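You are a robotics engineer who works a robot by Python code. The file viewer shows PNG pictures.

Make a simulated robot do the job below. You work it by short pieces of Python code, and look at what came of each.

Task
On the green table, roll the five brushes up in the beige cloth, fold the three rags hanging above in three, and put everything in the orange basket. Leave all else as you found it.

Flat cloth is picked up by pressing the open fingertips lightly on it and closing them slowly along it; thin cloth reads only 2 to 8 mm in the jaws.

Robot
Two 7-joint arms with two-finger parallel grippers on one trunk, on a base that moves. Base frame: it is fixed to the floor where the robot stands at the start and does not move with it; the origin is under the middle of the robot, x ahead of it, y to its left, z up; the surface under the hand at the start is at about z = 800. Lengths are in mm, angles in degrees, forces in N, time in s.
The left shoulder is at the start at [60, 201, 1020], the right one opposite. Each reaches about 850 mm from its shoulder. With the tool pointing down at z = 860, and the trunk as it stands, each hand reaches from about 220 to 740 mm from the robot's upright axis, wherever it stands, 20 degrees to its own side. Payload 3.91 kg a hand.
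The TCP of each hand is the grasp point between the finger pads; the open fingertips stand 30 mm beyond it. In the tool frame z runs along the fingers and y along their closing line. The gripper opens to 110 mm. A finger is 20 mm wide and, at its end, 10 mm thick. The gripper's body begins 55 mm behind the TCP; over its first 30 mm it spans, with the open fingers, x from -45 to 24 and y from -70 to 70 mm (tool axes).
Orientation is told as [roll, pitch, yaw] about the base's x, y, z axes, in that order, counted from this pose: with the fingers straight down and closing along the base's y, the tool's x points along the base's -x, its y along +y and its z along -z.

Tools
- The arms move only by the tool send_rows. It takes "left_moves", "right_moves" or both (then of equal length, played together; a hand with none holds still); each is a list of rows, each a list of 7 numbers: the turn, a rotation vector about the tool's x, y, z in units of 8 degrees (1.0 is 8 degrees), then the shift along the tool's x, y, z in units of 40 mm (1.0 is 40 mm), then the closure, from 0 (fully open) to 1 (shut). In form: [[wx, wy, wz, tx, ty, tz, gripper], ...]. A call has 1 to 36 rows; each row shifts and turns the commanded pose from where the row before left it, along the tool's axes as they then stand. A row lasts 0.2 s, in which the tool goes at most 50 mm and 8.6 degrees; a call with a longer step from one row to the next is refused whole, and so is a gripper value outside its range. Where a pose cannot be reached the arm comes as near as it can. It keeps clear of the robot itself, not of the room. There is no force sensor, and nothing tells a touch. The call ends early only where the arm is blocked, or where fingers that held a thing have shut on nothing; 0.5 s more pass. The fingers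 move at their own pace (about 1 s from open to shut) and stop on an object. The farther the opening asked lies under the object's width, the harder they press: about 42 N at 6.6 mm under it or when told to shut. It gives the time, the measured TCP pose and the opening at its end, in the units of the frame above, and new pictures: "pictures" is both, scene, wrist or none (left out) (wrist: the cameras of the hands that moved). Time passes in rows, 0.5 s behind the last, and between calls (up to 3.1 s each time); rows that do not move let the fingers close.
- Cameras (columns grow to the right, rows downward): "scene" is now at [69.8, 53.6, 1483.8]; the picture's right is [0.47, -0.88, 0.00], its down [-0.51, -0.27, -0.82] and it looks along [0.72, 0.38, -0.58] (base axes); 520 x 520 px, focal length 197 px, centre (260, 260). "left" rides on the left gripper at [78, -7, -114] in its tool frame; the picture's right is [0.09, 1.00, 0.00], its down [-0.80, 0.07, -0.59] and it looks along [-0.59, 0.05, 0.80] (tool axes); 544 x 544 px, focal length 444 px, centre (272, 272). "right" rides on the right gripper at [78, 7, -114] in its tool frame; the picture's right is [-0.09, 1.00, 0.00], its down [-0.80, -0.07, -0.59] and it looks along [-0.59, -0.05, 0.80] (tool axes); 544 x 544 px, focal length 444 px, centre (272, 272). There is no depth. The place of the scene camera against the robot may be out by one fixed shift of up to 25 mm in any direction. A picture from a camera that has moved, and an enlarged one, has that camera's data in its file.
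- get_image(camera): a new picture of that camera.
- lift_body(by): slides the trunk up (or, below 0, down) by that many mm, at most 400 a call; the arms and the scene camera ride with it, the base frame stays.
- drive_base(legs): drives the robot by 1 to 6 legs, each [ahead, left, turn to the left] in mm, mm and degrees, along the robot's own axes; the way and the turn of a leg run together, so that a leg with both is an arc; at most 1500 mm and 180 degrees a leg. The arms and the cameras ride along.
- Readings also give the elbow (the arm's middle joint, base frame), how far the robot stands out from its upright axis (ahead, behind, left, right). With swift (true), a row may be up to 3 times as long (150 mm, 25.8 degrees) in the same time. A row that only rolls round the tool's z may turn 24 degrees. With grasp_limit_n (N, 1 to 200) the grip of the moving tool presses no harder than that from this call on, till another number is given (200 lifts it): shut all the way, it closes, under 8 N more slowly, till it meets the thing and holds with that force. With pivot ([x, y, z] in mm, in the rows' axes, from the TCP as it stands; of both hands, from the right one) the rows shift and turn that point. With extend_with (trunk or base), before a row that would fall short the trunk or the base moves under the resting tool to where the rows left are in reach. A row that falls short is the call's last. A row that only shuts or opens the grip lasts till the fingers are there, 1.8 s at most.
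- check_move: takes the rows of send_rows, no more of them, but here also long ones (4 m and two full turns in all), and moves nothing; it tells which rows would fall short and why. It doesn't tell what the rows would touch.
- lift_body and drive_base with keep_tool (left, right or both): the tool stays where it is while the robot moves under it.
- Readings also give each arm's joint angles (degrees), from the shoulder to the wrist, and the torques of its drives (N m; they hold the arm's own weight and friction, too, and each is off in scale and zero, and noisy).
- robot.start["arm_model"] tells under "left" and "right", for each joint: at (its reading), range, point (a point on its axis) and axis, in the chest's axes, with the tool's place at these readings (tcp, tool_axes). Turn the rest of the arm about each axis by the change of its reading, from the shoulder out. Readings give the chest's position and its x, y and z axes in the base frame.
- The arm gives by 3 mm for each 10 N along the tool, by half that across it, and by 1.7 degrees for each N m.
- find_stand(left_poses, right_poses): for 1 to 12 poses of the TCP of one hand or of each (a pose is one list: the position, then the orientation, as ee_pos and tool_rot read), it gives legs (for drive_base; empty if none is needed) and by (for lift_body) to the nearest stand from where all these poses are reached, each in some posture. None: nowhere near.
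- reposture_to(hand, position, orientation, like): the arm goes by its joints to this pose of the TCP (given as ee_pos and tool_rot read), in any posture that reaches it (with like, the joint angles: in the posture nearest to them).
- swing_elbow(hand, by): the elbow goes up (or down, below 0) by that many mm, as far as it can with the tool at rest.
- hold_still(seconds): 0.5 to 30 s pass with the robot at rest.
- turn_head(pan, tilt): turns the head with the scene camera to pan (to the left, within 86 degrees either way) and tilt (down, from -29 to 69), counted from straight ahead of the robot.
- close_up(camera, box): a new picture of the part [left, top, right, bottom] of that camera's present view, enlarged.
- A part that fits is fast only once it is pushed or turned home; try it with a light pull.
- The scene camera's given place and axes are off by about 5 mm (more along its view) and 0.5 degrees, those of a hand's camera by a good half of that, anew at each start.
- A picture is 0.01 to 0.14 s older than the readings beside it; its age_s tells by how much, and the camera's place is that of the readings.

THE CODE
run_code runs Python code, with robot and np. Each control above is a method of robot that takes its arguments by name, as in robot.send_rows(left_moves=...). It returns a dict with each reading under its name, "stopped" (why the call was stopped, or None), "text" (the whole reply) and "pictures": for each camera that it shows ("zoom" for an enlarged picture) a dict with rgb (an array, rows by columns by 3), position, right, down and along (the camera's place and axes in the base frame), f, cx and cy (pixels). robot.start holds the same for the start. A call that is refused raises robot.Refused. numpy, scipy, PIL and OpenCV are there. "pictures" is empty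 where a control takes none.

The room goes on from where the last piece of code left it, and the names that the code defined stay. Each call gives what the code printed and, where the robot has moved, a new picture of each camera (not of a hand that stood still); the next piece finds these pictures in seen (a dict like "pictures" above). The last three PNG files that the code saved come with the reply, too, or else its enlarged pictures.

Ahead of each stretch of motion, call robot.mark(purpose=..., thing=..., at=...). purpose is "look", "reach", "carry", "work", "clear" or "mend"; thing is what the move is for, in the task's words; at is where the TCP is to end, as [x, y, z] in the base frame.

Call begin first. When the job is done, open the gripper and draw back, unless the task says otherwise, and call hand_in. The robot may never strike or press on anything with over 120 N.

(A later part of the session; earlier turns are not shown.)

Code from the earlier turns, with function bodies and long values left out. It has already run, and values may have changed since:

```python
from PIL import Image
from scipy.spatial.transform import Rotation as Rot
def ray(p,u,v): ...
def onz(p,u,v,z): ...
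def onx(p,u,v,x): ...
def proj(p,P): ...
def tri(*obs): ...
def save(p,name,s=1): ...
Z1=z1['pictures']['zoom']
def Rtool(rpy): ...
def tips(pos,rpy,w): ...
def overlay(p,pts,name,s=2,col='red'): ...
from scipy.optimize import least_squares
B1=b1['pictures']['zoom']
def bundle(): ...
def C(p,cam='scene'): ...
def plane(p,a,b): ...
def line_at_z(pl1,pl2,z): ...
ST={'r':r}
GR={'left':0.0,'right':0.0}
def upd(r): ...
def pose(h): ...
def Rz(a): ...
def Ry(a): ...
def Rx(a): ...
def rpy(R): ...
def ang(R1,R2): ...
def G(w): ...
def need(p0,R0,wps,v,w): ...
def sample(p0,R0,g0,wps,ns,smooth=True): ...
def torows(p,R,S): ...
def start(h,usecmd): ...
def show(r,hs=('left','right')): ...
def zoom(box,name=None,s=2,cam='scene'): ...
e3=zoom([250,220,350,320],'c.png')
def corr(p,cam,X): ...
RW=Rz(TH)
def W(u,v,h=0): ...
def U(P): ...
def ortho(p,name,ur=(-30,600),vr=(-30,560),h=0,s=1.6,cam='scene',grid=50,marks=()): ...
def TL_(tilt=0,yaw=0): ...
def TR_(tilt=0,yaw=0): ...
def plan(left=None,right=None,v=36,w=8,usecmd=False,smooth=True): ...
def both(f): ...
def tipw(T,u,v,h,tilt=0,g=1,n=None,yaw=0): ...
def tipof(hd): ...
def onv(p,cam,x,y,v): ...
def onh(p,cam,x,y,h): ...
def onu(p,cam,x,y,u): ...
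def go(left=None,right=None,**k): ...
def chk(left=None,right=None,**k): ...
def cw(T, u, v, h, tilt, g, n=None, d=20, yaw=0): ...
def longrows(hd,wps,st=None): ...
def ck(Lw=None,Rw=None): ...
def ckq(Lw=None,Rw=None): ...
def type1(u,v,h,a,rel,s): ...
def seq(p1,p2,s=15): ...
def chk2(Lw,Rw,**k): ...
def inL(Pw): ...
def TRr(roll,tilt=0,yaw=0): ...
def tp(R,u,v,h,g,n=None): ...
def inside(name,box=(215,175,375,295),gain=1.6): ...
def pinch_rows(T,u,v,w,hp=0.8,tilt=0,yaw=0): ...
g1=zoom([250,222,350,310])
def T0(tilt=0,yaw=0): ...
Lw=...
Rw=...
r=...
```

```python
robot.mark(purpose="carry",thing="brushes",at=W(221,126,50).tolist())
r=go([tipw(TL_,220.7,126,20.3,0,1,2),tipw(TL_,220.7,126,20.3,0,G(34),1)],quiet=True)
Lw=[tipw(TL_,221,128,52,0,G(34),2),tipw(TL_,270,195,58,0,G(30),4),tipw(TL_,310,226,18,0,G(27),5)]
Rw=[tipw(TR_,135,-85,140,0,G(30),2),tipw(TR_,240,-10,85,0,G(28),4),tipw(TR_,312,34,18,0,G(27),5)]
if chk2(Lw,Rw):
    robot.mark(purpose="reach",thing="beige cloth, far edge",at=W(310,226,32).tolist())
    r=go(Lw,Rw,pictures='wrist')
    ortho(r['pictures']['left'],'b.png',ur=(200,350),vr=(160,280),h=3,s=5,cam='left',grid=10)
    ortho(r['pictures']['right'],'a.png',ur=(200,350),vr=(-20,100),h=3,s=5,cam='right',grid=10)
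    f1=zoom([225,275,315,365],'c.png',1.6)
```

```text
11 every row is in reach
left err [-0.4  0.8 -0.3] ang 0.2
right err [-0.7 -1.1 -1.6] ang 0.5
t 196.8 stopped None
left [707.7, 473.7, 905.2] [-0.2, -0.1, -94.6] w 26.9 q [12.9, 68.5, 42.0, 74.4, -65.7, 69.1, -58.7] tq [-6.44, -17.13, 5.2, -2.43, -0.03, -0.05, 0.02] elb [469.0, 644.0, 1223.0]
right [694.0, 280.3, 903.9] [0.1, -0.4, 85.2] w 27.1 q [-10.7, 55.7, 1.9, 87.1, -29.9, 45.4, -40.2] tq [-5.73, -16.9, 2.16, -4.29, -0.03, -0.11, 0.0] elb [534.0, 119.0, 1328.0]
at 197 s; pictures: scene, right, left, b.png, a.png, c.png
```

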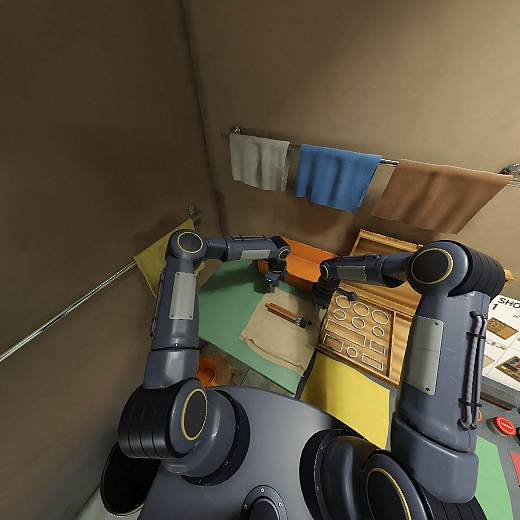

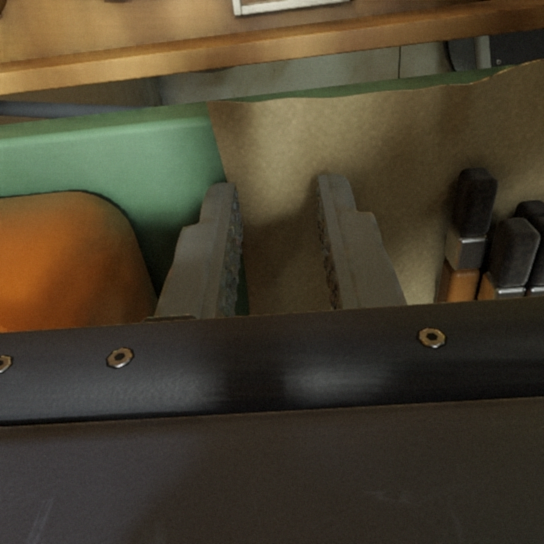

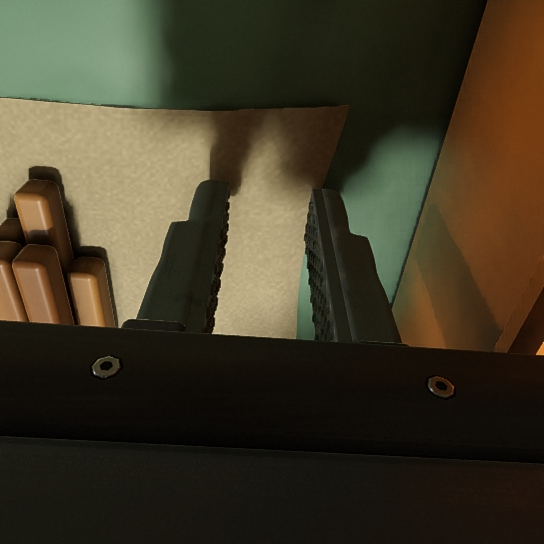

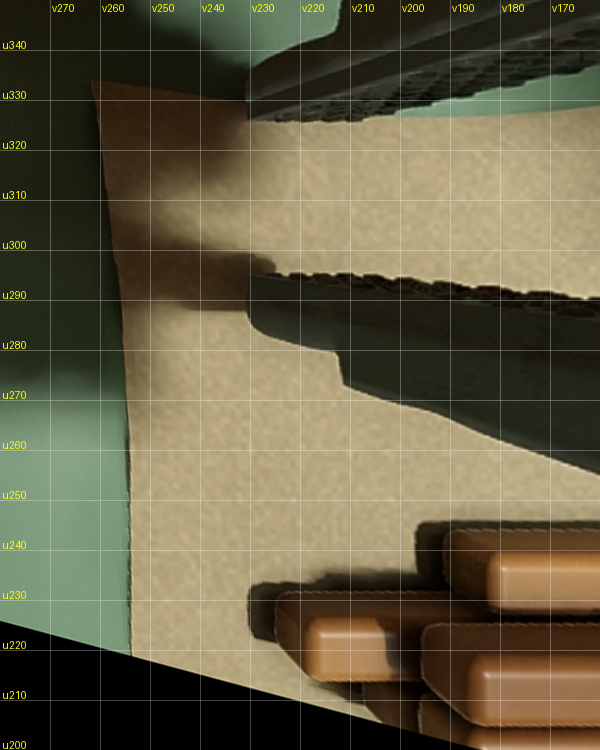

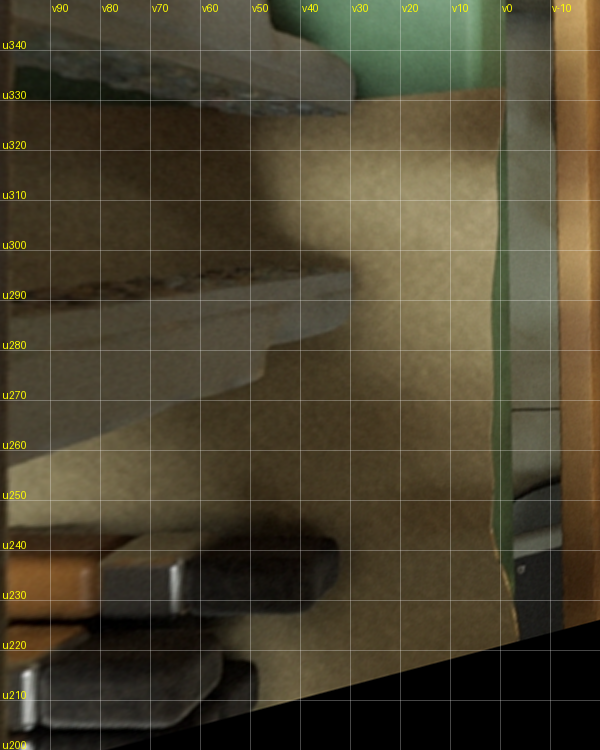

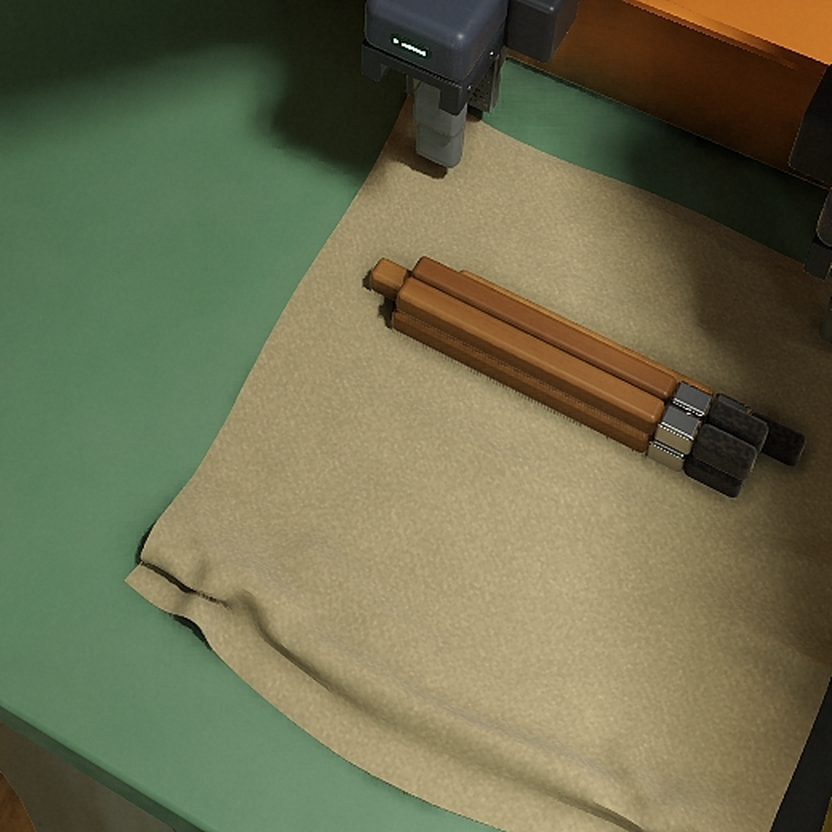

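```python
g2=zoom([250,245,337,332]); pL,RLc=pose('left'); pR,RRc=pose('right')
pts=[p+R@np.array([x,y,z]) for p,R in ((pL,RLc),(pR,RRc)) for x in (-20,20) for y in (-60,-50,50,60) for z in (-55,)]
overlay(C(g2),pts,'a.png',2)
z1c=C(Z1);e3c=C(e3);b1c=C(B1)
# near rim: outer top edge as a line seen from two stands
pa=plane(e3c,(200/2,467/2),(700/2,672/2)); save(Z1,'b.png',2); save(g1,'c.png',2)
```

```text
at 197 s; pictures: a.png, b.png, c.png
```

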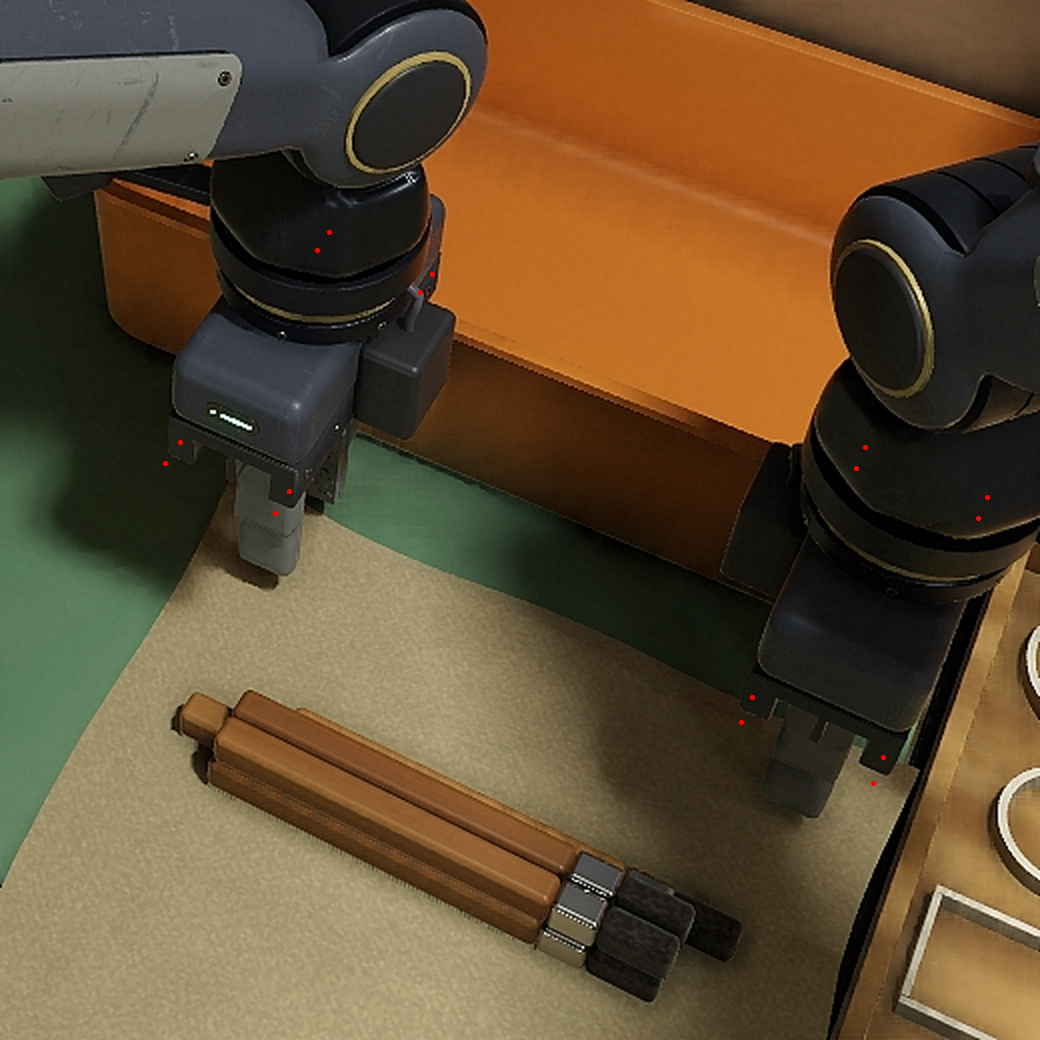

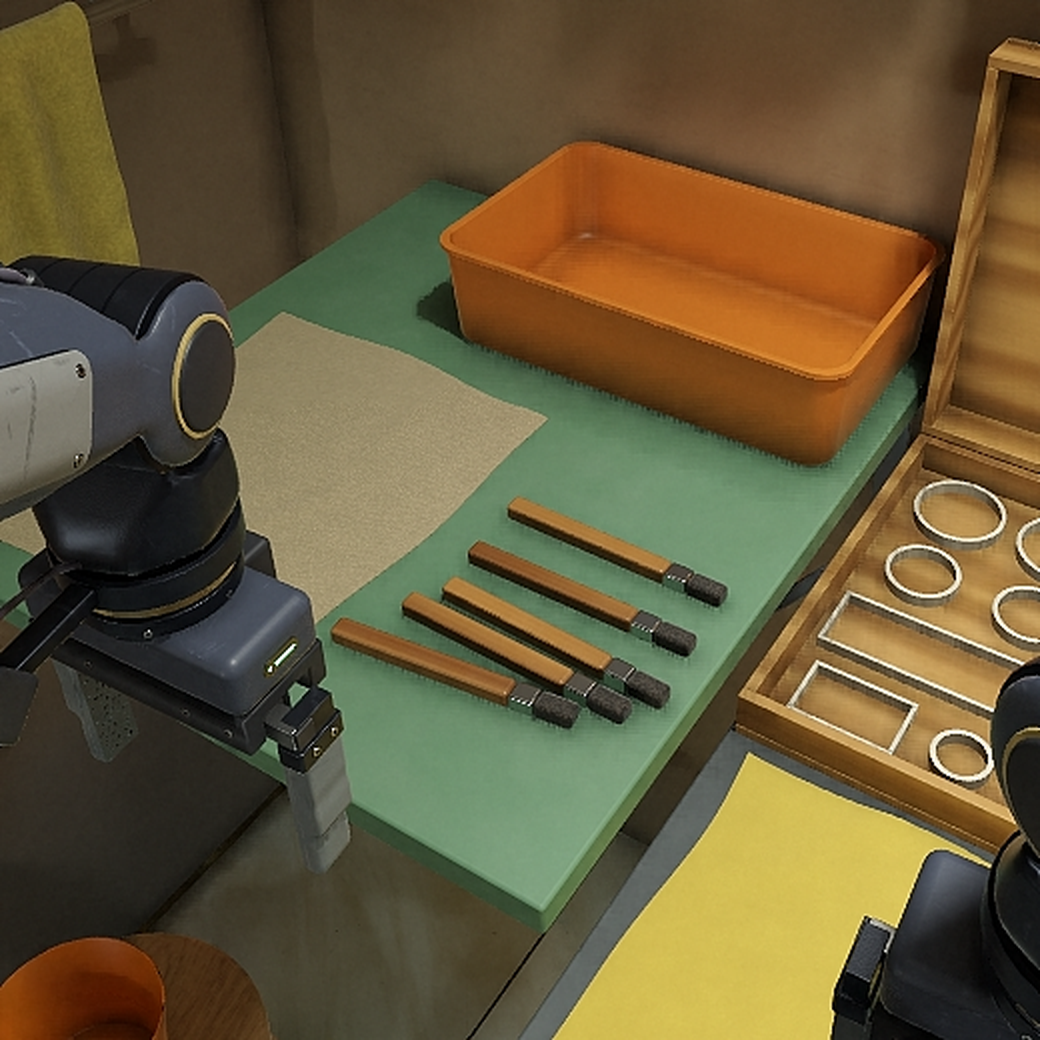

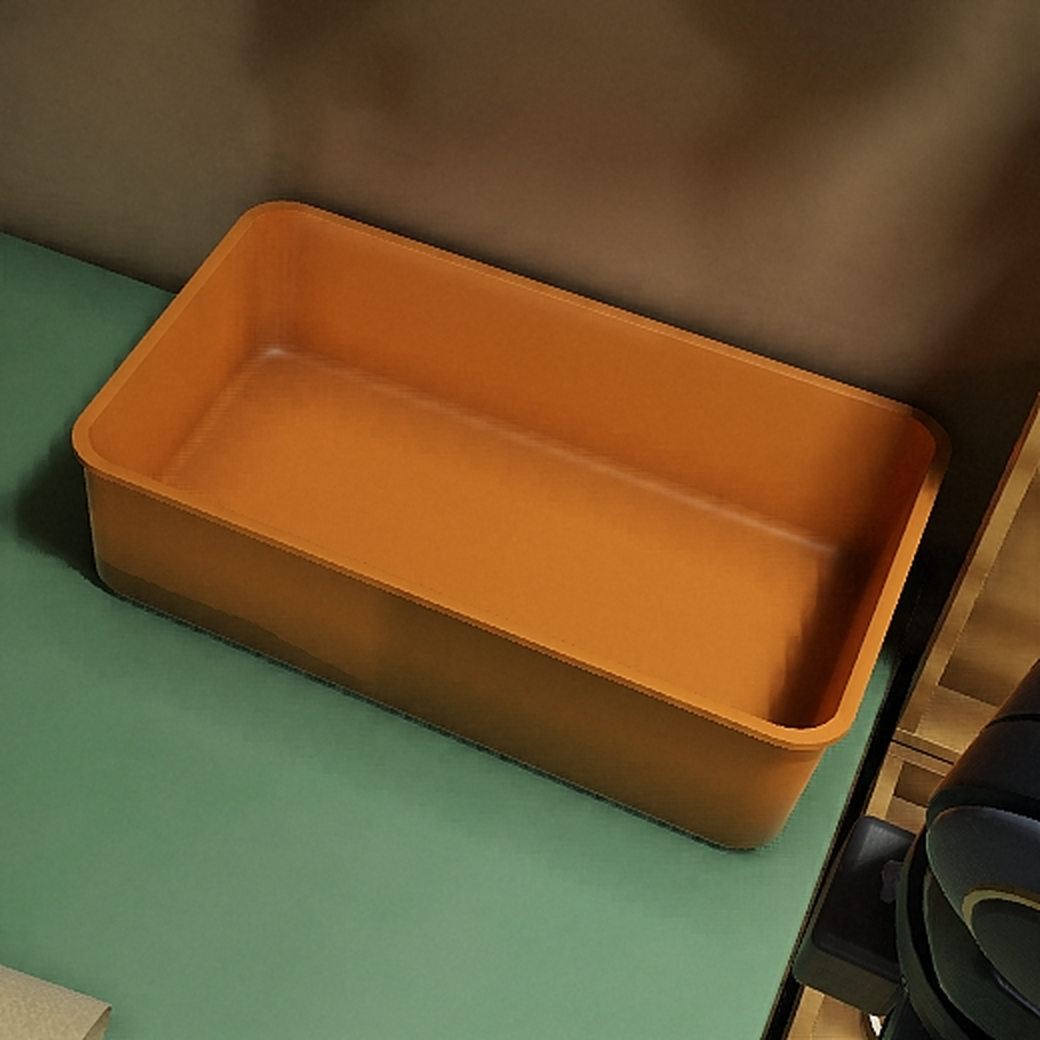

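```python
pl=seen['left']; zl=zoom([430,230,544,360],'a.png',1.5,cam='left')
g1c=C(g1)
def line2(p1,p2,v):
    A=np.array([p1[0],p2[0],RW[:,1]]); return U(np.linalg.solve(A,[p1[0]@p1[1],p2[0]@p2[1],RW[:,1]@W(0,v,0)]))
top=plane(g1c,(200/2,511/2),(700/2,714/2)); low=plane(g1c,(200/2,517/2),(700/2,720/2))
print('Z1',line2(top,plane(z1c,(520/2,279/2),(760/2,365/2)),150))
for pts in (((494,351),(544,272)),((523,352),(544,318))): print(line2(low,plane(C(pl,'left'),*pts),120),line2(top,plane(C(pl,'left'),*pts),120))
```

```text
Z1 [372.5 150.   74.2]
[-1233.    120.   1944.7] [-626.9  120.  1234.8]
[230.6 120.  236.6] [282.6 120.  178.9]
at 197 s; pictures: a.png
```

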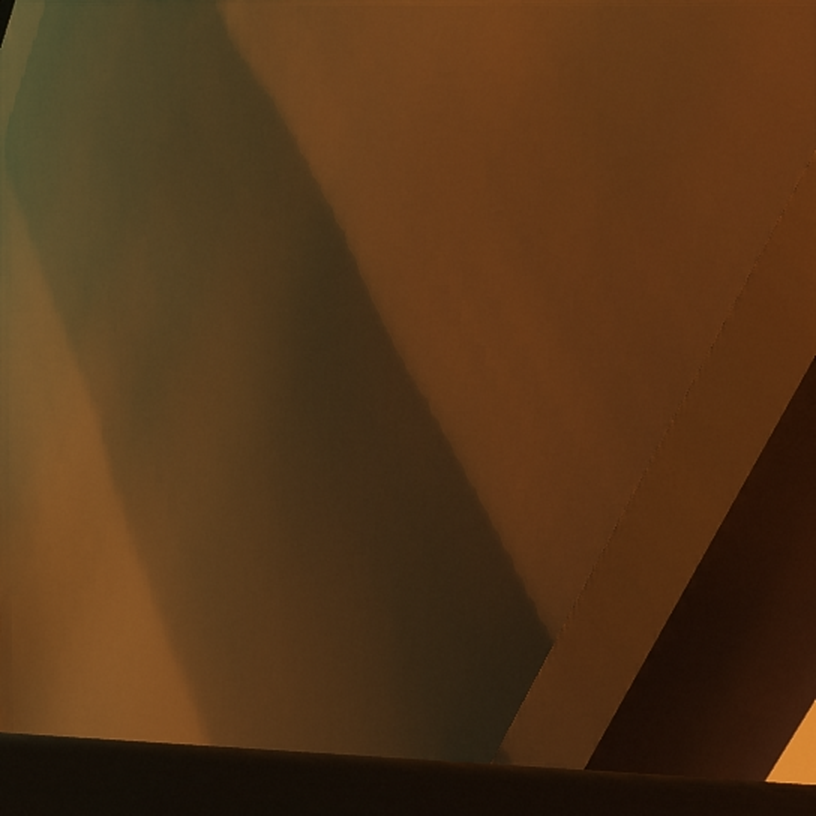

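```python
def line2u(p1,p2,u):
    A=np.array([p1[0],p2[0],RW[:,0]]); return U(np.linalg.solve(A,[p1[0]@p1[1],p2[0]@p2[1],RW[:,0]@W(u,0,0)]))
def crop(p,box,name,s=6):
    im=Image.fromarray(np.asarray(p['rgb']).astype(np.uint8)).crop(box); im.resize((im.width*s,im.height*s),Image.BICUBIC).save(name)
crop(Z1,(370,100,490,220),'a.png',8); crop(g1,(370,200,490,400),'b.png',5)
print(line2u(plane(z1c,(845/2,365/2),(925/2,270/2)),plane(g1c,(838/2,712/2),(932/2,457/2)),460))
print(line2u(plane(z1c,(450/2,235/2),(565/2,155/2)),plane(g1c,(92/2,428/2),(245/2,228/2)),460))
```

```text
[460.   23.6  90.2]
[460.  348.7  88.1]
at 197 s; pictures: a.png, b.png
```

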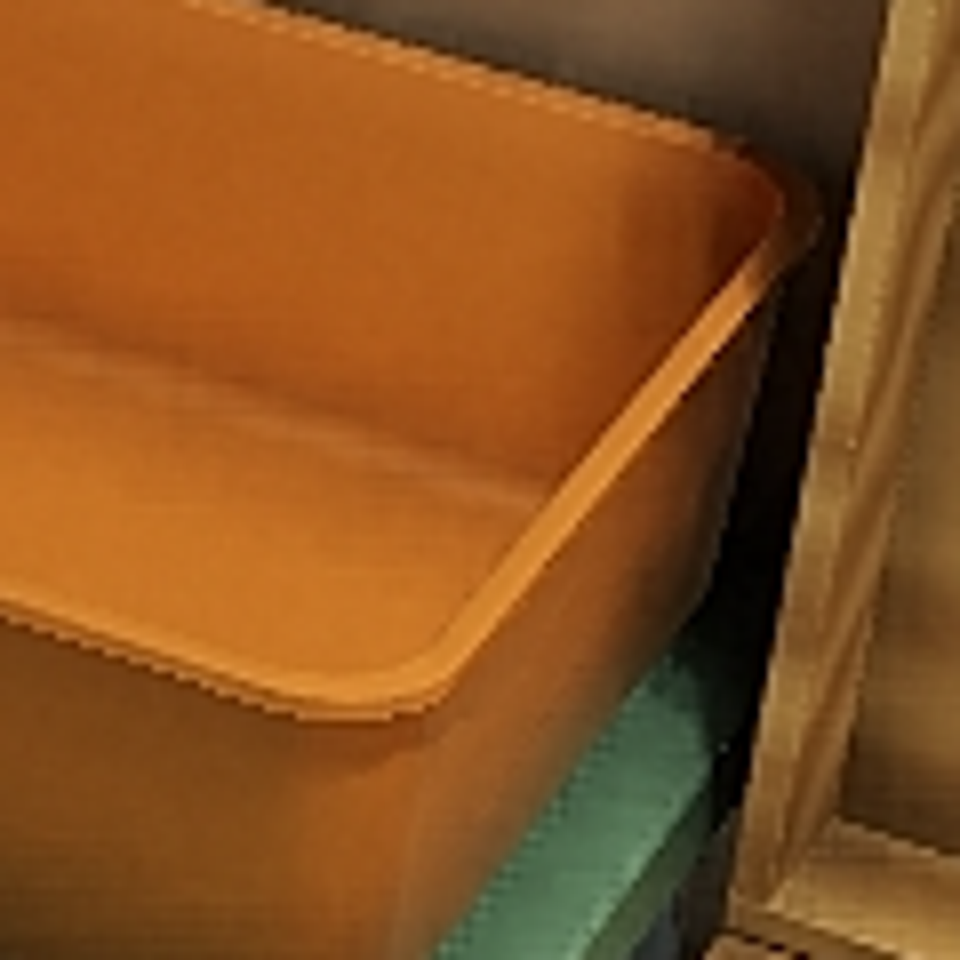

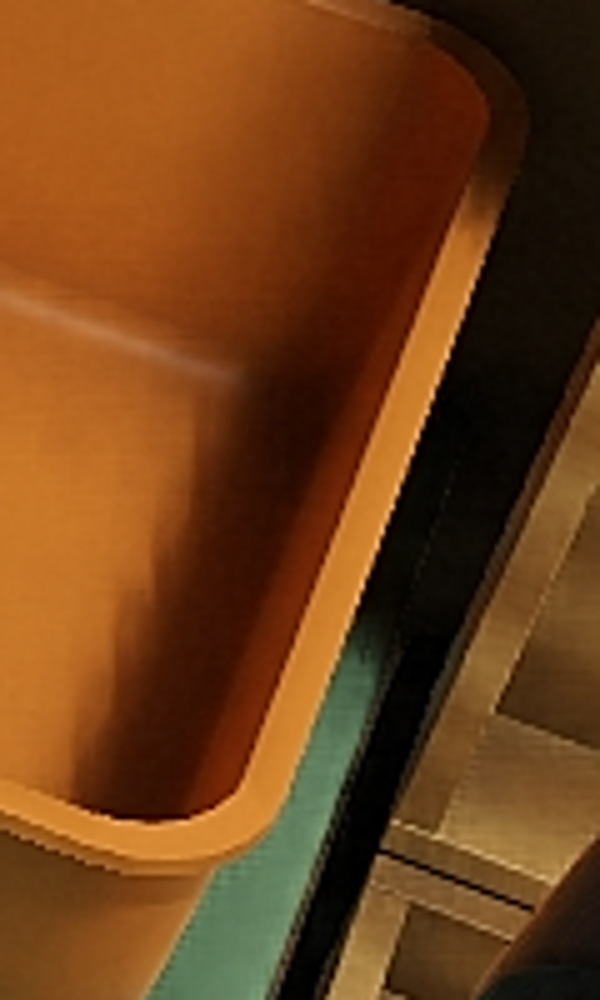

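```python
print(tipof('left'),tipof('right'),GR)
```

```text
[309.4 226.7  17.7] [311.3  33.1  16.4] {'left': np.float64(0.7545454545454545), 'right': np.float64(0.7545454545454545)}
at 197 s; pictures: none, as the robot has not moved
```

```python
pz=zoom([215,255,345,385],'z.png',2)
pl=robot.get_image(camera='left')['pictures']['left']; save(pl,'l.png',2)
pr=robot.get_image(camera='right')['pictures']['right']; save(pr,'r.png',2)
```

```text
at 197 s; pictures: z.png, l.png, r.png
```

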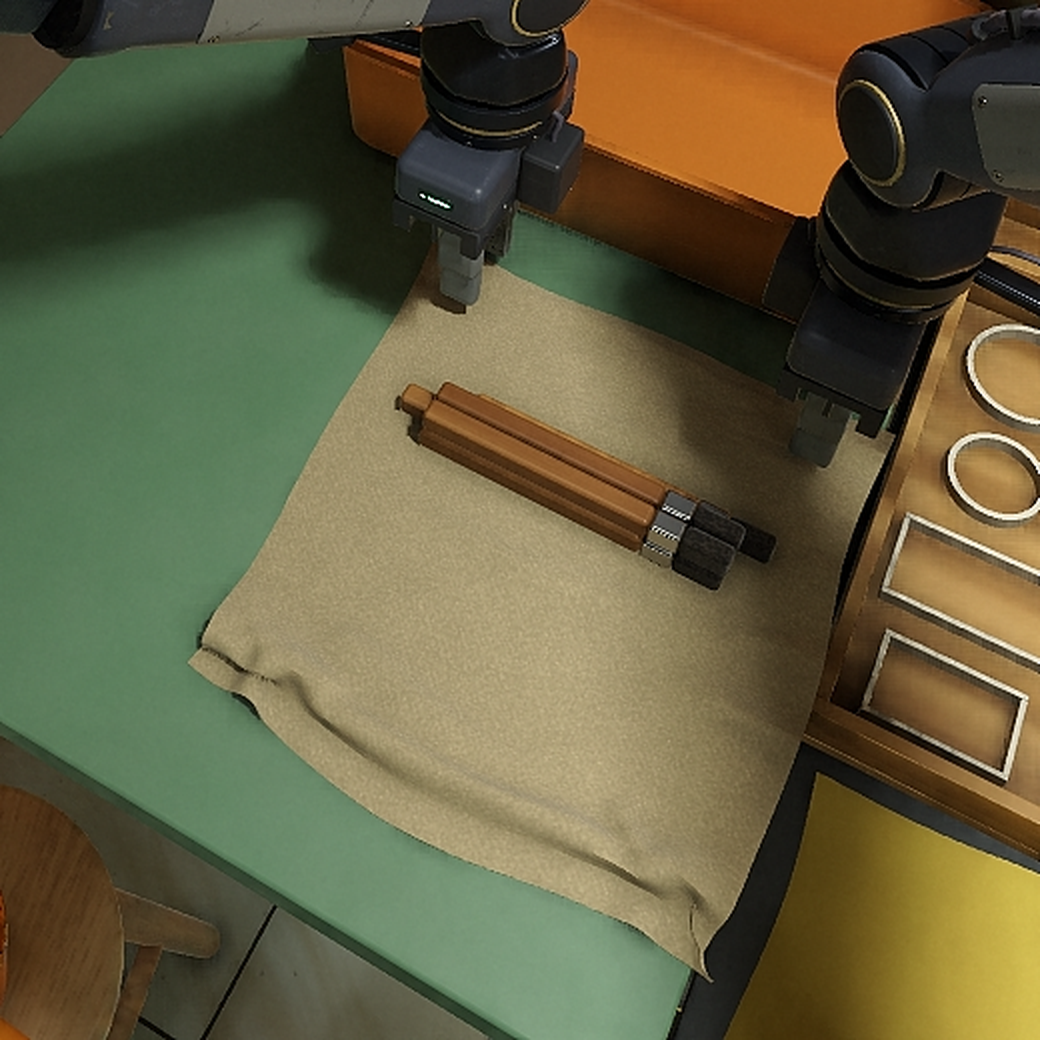

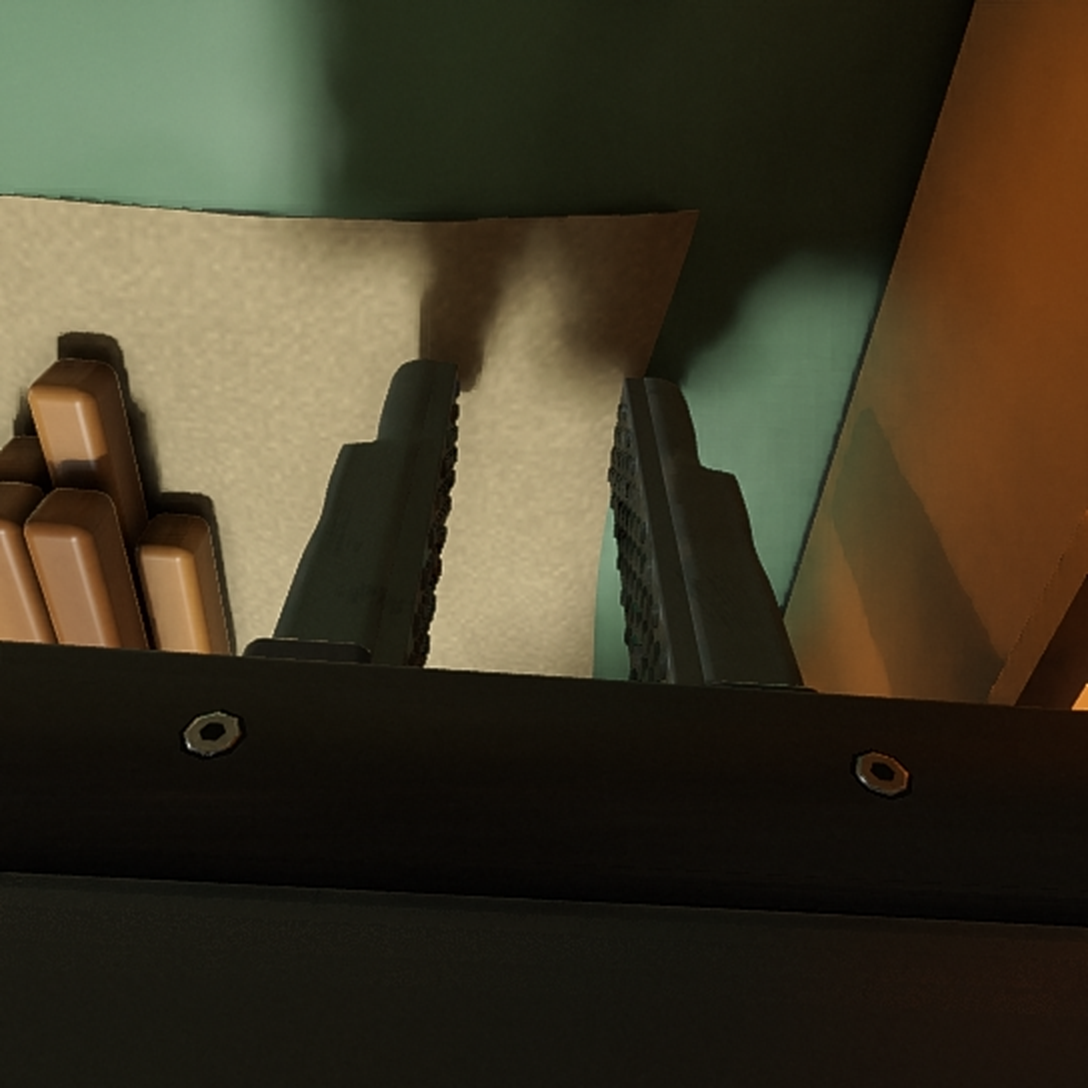

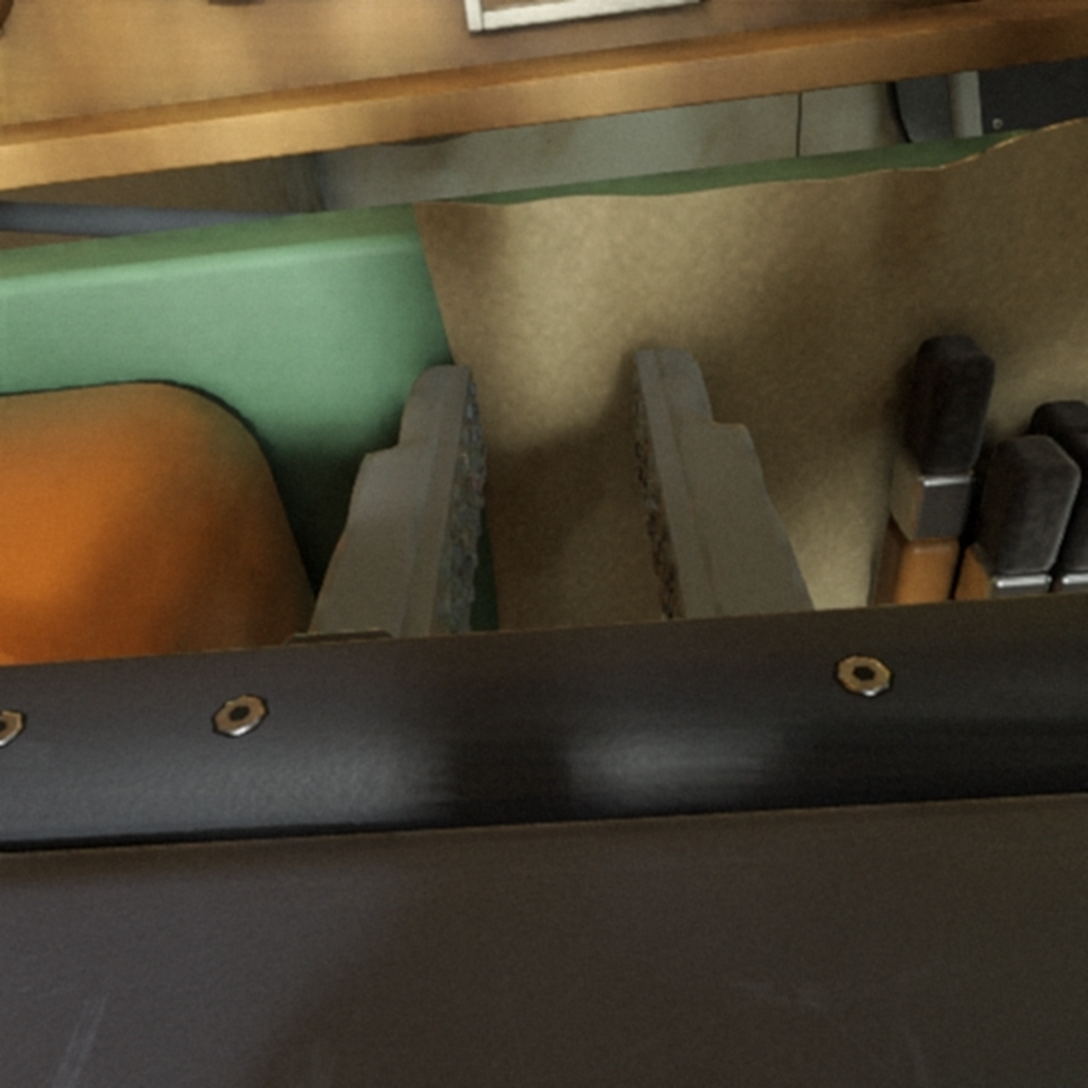

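```python
def boxpts(hd,xs,ys,zs):
    p,R=pose(hd); return [p+R@np.array([x,y,z]) for x in xs for y in ys for z in zs]
pa=zoom([255,258,300,303]); 
overlay(C(pa),boxpts('left',[-20,24],[-55,55],[-55])+boxpts('left',[-10,10],[-13.5,13.5],[30])+[W(359,v,89.5) for v in range(150,350,10)],'a.png',2)
pb=zoom([298,278,343,323]); 
overlay(C(pb),boxpts('right',[-20,24],[-55,55],[-55])+boxpts('right',[-10,10],[-13.5,13.5],[30])+[W(359,v,89.5) for v in range(30,150,10)],'b.png',2)
```

```text
at 197 s; pictures: a.png, b.png
```

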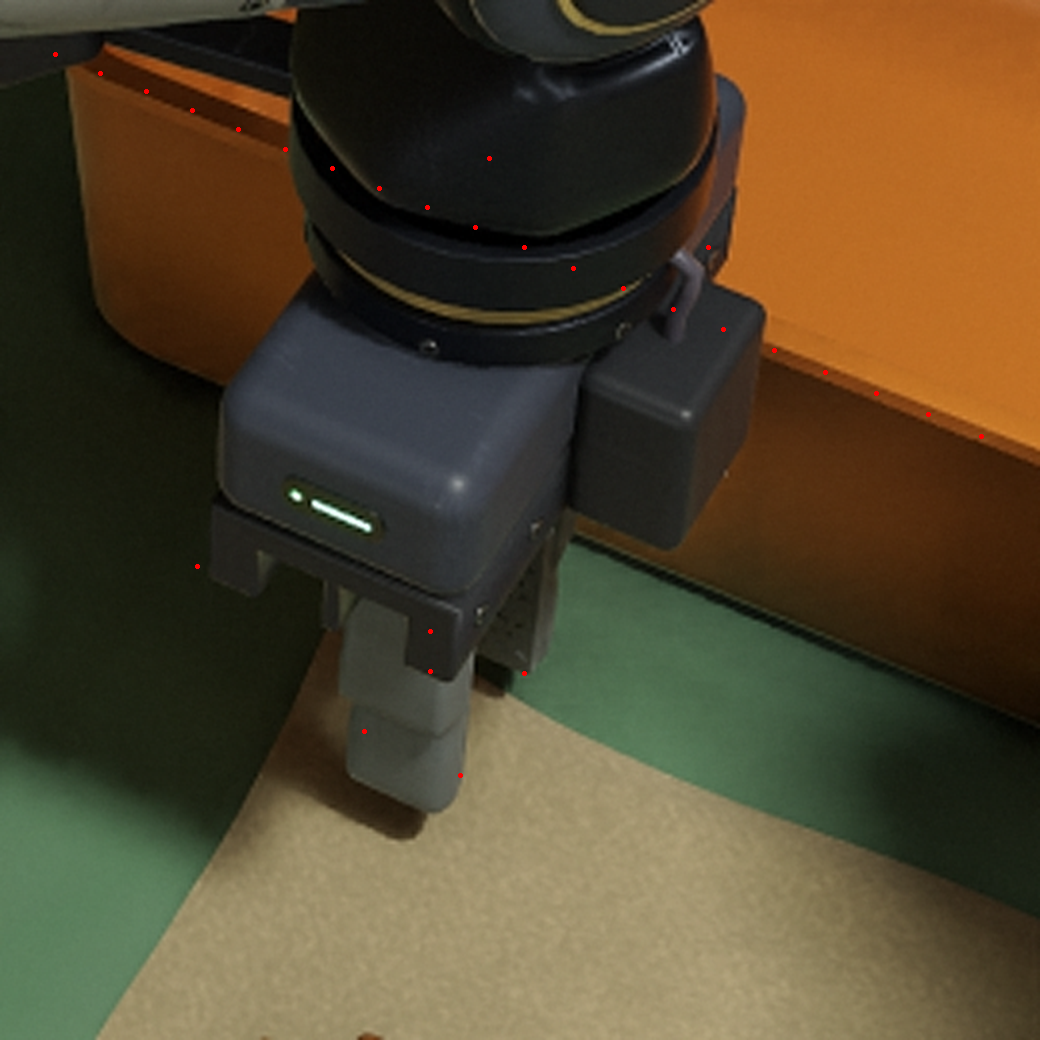

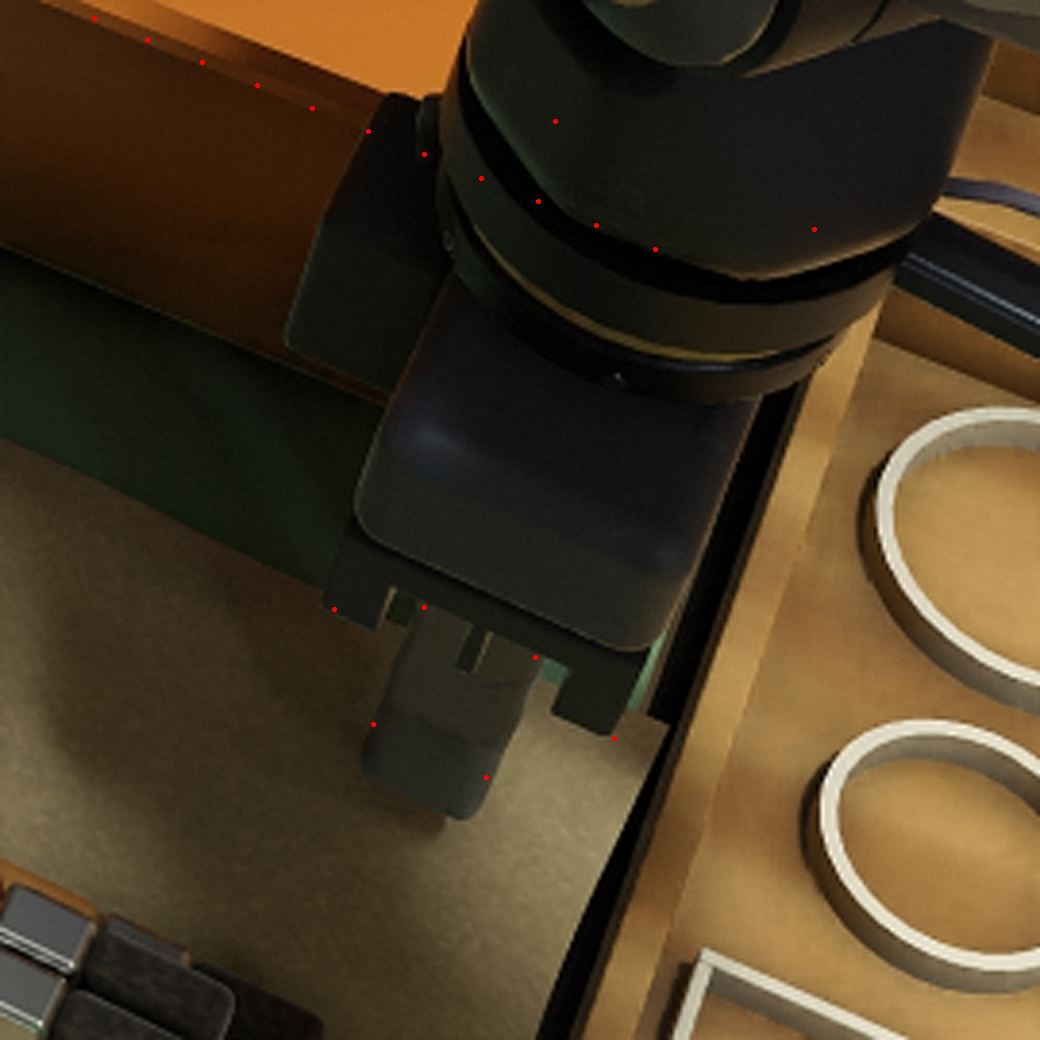

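```python
for x,y in [(697,212),(672,280),(652,355),(612,520),(600,580),(594,670),(420,220),(200,208),(10,197)]: print('L',onh(pl,'left',x/2,y/2,2.5))
for x,y in [(417,205),(435,280),(452,350),(486,520),(494,580),(498,625),(650,195),(900,172)]: print('R',onh(pr,'right',x/2,y/2,2.5))
print('tips from cam L',onh(pl,'left',458/2,365/2,17.7),onh(pl,'left',624/2,378/2,17.7))
print('tips from cam R',onh(pr,'right',468/2,368/2,16.4),onh(pr,'right',636/2,352/2,16.4))
print(ST['r']['left_gripper_opening'] if 'left_gripper_opening' in ST['r'] else [k for k in ST['r']])
```

```text
L [333.6 261.3   2.5]
L [331.5 249.5   2.5]
L [330.3 235.3   2.5]
L [328.  197.8   2.5]
L [327.5 181.6   2.5]
L [329.6 154.2   2.5]
L [287.7 255.8   2.5]
L [251.2 254.4   2.5]
L [220.  253.4   2.5]
R [331.9  -0.6   2.5]
R [331.   12.6   2.5]
R [330.1  26.2   2.5]
R [329.   65.8   2.5]
R [329.5  82.4   2.5]
R [330.3  96.1   2.5]
R [292.3   1.6   2.5]
R [250.6   1.9   2.5]
tips from cam L [295.9 237.3  17.7] [323.8 237.5  17.7]
tips from cam R [325.8  23.6  16.4] [296.6  23.5  16.4]
['stopped', 'text', 'time', 'left_ee_pos', 'left_tool_rot', 'left_width', 'left_joint angles', 'left_joint torques', 'left_elbow', 'right_ee_pos', 'right_tool_rot', 'right_width', 'right_joint angles', 'right_joint torques', 'right_elbow', "left joints allow a turn about the tool's z of", "right joints allow a turn about the tool's z of", 'trunk travel left (down, up)', 'robot x, y, heading', 'stands out', 'chest position', 'chest axes', 'head pan, tilt', 'pictures']
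at 197 s; pictures: none, as the robot has not moved
```

```python
vs=(228,30)
def pin(T,i):
    v=vs[i]
    return [tipw(T,313.5,v,8,-4.5,G(22),3),tipw(T,313.5,v,2.4,-4.5,G(22),2),tipw(T,302.5,v,0.9,0,G(22),3),tipw(T,302.5,v,0.9,0,G(13),1),tipw(T,302.5,v,0.9,0,1,1)]
def fold(T,i):
    v=vs[i]
    return [tipw(T,296,v,21,-7,1,3),tipw(T,276,v,44,-22,1,3),tipw(T,250,v,56,-36,1,3),tipw(T,228,v,51,-48,1,3),tipw(T,216,v,43,-56,1,3)]
Lp,Rp=both(pin); Lf,Rf=both(fold)
if chk2(Lp+Lf,Rp+Rf):
    robot.mark(purpose='reach',thing='beige cloth',at=list(Lp[-1][0]))
    r=go(Lp,Rp,smooth=False,grasp_limit_n=30)
    print(r['left_width'],r['right_width'],tipof('left'),tipof('right'))
    pz=zoom([225,265,335,375],'z.png',2)
```

```text
25 left hand would fall short: row 25 (row 25: joint 5 at its end (1 is at the shoulder); short by 4.0 mm and 2.0 degrees; another posture of the arm reaches the last pose; with extend_with the robot looks for a place from which the rows are in reach)
at 197 s; pictures: scene
```

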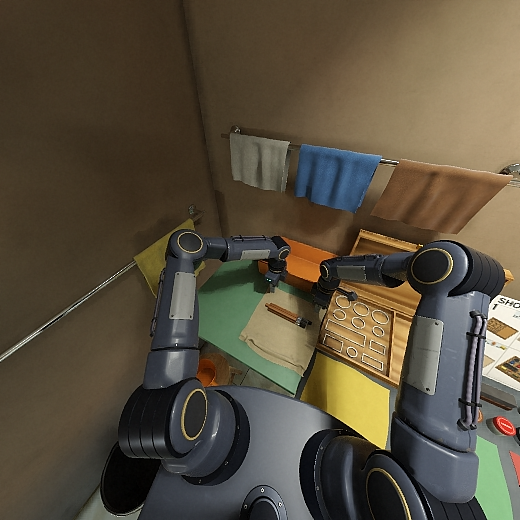

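```python
r=ST['r']
for h in ('left','right'):
    print(h,r[h+'_joint angles'],r[h+'_elbow'],U(r[h+'_elbow']))
    am=robot.start['arm_model'][h]
    print(am if h=='left' else '')
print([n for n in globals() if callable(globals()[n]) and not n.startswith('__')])
```

```text
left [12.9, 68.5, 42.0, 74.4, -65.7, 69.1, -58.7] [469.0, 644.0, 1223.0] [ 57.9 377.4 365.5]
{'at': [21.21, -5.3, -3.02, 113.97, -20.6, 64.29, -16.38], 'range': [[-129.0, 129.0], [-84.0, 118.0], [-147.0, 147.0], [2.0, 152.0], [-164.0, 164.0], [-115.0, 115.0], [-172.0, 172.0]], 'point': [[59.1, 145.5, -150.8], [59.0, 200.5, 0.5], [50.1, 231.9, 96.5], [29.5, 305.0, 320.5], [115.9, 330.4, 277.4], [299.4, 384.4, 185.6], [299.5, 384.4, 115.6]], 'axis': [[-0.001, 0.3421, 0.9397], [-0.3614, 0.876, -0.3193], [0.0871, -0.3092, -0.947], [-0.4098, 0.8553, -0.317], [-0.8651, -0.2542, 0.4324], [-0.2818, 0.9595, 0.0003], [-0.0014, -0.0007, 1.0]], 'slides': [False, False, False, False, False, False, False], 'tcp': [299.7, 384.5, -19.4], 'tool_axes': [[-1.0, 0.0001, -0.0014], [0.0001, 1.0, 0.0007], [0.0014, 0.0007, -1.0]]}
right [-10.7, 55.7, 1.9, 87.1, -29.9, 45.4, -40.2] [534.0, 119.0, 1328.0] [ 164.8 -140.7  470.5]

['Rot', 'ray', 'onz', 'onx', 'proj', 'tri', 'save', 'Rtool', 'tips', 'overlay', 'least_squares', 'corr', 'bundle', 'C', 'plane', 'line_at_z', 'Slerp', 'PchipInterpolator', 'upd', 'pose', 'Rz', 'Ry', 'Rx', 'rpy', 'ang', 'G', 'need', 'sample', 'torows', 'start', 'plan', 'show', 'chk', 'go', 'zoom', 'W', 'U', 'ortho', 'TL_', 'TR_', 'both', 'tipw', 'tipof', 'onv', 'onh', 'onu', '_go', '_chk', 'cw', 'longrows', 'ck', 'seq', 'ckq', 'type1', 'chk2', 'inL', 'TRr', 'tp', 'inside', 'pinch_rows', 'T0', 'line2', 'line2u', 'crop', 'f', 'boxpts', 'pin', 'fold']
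at 197 s; pictures: none, as the robot has not moved
```

```python
AM=robot.start['arm_model']
def FK(h,q,r=None,full=False):
    r=r or ST['r']; a=AM[h]; R=np.eye(3); t=np.zeros(3); pts=[]
    for i in range(7):
        p=np.array(a['point'][i]); ax=np.array(a['axis'][i]); ax=ax/np.linalg.norm(ax)
        pts.append(R@p+t)
        Ri=Rot.from_rotvec(ax*np.radians(q[i]-a['at'][i])).as_matrix()
        t=R@(p-Ri@p)+t; R=R@Ri
    Cx=np.array(r['chest axes']).T; c=np.array(r['chest position'])
    P=c+Cx@(R@np.array(a['tcp'])+t); Rt=Cx@R@np.array(a['tool_axes']).T
    if full: return P,Rt,[c+Cx@p for p in pts]
    return P,Rt
for h in ('left','right'):
    P,Rt,pts=FK(h,ST['r'][h+'_joint angles'],full=True); print(P-pose(h)[0],ang(Rt,pose(h)[1]),np.round(pts), AM[h]['range'])
def IK(h,P,R,q0,ez=None,r=None,reg=0.002):
    lo,hi=np.array(AM[h]['range']).T
    def f(q):
        p,Rt,pts=FK(h,q,r,True)
        e=list(p-P)+list(Rot.from_matrix(R.T@Rt).as_rotvec()*200)+list(reg*(q-q0))
        if ez is not None: e.append(0.2*(pts[3][2]-ez))
        return e
    s=least_squares(f,np.clip(q0,lo+.1,hi-.1),bounds=(lo,hi))
    p,Rt,pts=FK(h,s.x,r,True)
    return s.x,np.linalg.norm(p-P),ang(R,Rt),pts
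q=np.array(ST['r']['left_joint angles'])
for w in Lf:
    q,e,a,pts=IK('left',w[0],w[1],q); print(np.round(q),round(e,1),round(a,1),np.round(U(pts[3])))
for ez in (1250,1200,1150,1100,1050,1000):
    q2,e,a,pts=IK('left',w[0],w[1],q,ez); print(ez,np.round(q2),round(e,1),round(a,1),np.round(pts[3]))
```

```text
[-0.8 -1.1  1.3] 0.07226522045467751 [[ 200.  427.  980.]
 [ 190.  481. 1131.]
 [ 274.  530. 1159.]
 [ 472.  644. 1223.]
 [ 547.  589. 1188.]
 [ 707.  473. 1111.]
 [ 707.  473. 1041.]] [[-129.0, 129.0], [-84.0, 118.0], [-147.0, 147.0], [2.0, 152.0], [-164.0, 164.0], [-115.0, 115.0], [-172.0, 172.0]]
[-1.  -0.8  0.4] 0.10203428554968703 [[ 253.  139.  980.]
 [ 264.   85. 1131.]
 [ 346.   95. 1190.]
 [ 537.  119. 1327.]
 [ 587.  170. 1258.]
 [ 693.  278. 1109.]
 [ 693.  278. 1039.]] [[-129.0, 129.0], [-84.0, 118.0], [-147.0, 147.0], [2.0, 152.0], [-164.0, 164.0], [-115.0, 115.0], [-172.0, 172.0]]
[ 16.  64.  42.  86. -72.  60. -51.] 0.0 0.0 [ 39. 396. 385.]
[ 22.  55.  43. 105. -91.  46. -32.] 0.0 0.0 [ -2. 419. 419.]
[  34.   56.   50.  121. -123.   48.   -8.] 0.0 0.0 [-37. 457. 397.]
[  44.   65.   53.  131. -151.   57.    4.] 0.0 0.0 [-59. 490. 336.]
[  68.  106.   72.  135. -164.   72.  -38.] 1.5 1.0 [-158.  466.   81.]
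1250 [  38.   61.   42.  134. -164.   60.   20.] 6.4 3.9 [ 378.  747. 1220.]
1200 [  45.   67.   48.  134. -164.   61.   11.] 5.1 3.1 [ 361.  769. 1180.]
1150 [  51.   73.   54.  134. -164.   63.    3.] 4.0 2.5 [ 342.  783. 1137.]
1100 [  56.   80.   58.  134. -164.   65.   -6.] 3.0 1.9 [ 323.  789. 1092.]
1050 [  60.   87.   63.  134. -164.   67.  -16.] 2.3 1.4 [ 304.  788. 1046.]
1000 [  64.   95.   67.  134. -164.   69.  -25.] 1.8 1.1 [284. 777. 998.]
at 197 s; pictures: none, as the robot has not moved
```

```python
def fold(T,i):
    v=vs[i]; k=(0.91,1)[i]
    return [tipw(T,296,v,21,-7*k,1,3),tipw(T,276,v,44,-22*k,1,3),tipw(T,250,v,56,-36*k,1,3),tipw(T,228,v,51,-48*k,1,3),tipw(T,216,v,43,-56*k,1,3)]
Lf,Rf=both(fold)
if chk2(Lp+Lf,Rp+Rf):
    robot.mark(purpose='reach',thing='beige cloth',at=list(Lp[-1][0]))
    r=go(Lp,Rp,smooth=False,grasp_limit_n=30)
    print(r['left_width'],r['right_width'],tipof('left'),tipof('right'))
    pz=zoom([225,265,335,375],'z.png',2)
```

```text
25 every row is in reach
left err [-0.   0.7  2.8] ang 0.3
right err [-0.7  0.2  2.7] ang 0.4
t 200.9 stopped None
left [700.8, 476.2, 891.2] [0.2, 0.2, -94.8] w 1.8 q [13.6, 68.8, 40.5, 76.4, -66.7, 66.5, -57.8] tq [-4.78, -14.4, 2.99, -2.16, -0.23, -0.02, -0.01] elb [469.0, 647.0, 1221.0]
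right [684.2, 278.3, 891.1] [-0.3, -0.2, 85.5] w 1.6 q [-11.1, 56.4, 0.9, 89.3, -31.0, 42.5, -38.7] tq [-4.58, -12.57, 1.23, -2.4, 0.01, 0.0, 0.0] elb [535.0, 123.0, 1326.0]
1.8 1.6 [302.5 228.8   3.7] [301.9  30.2   3.6]
at 201 s; pictures: scene, right, left, z.png
```

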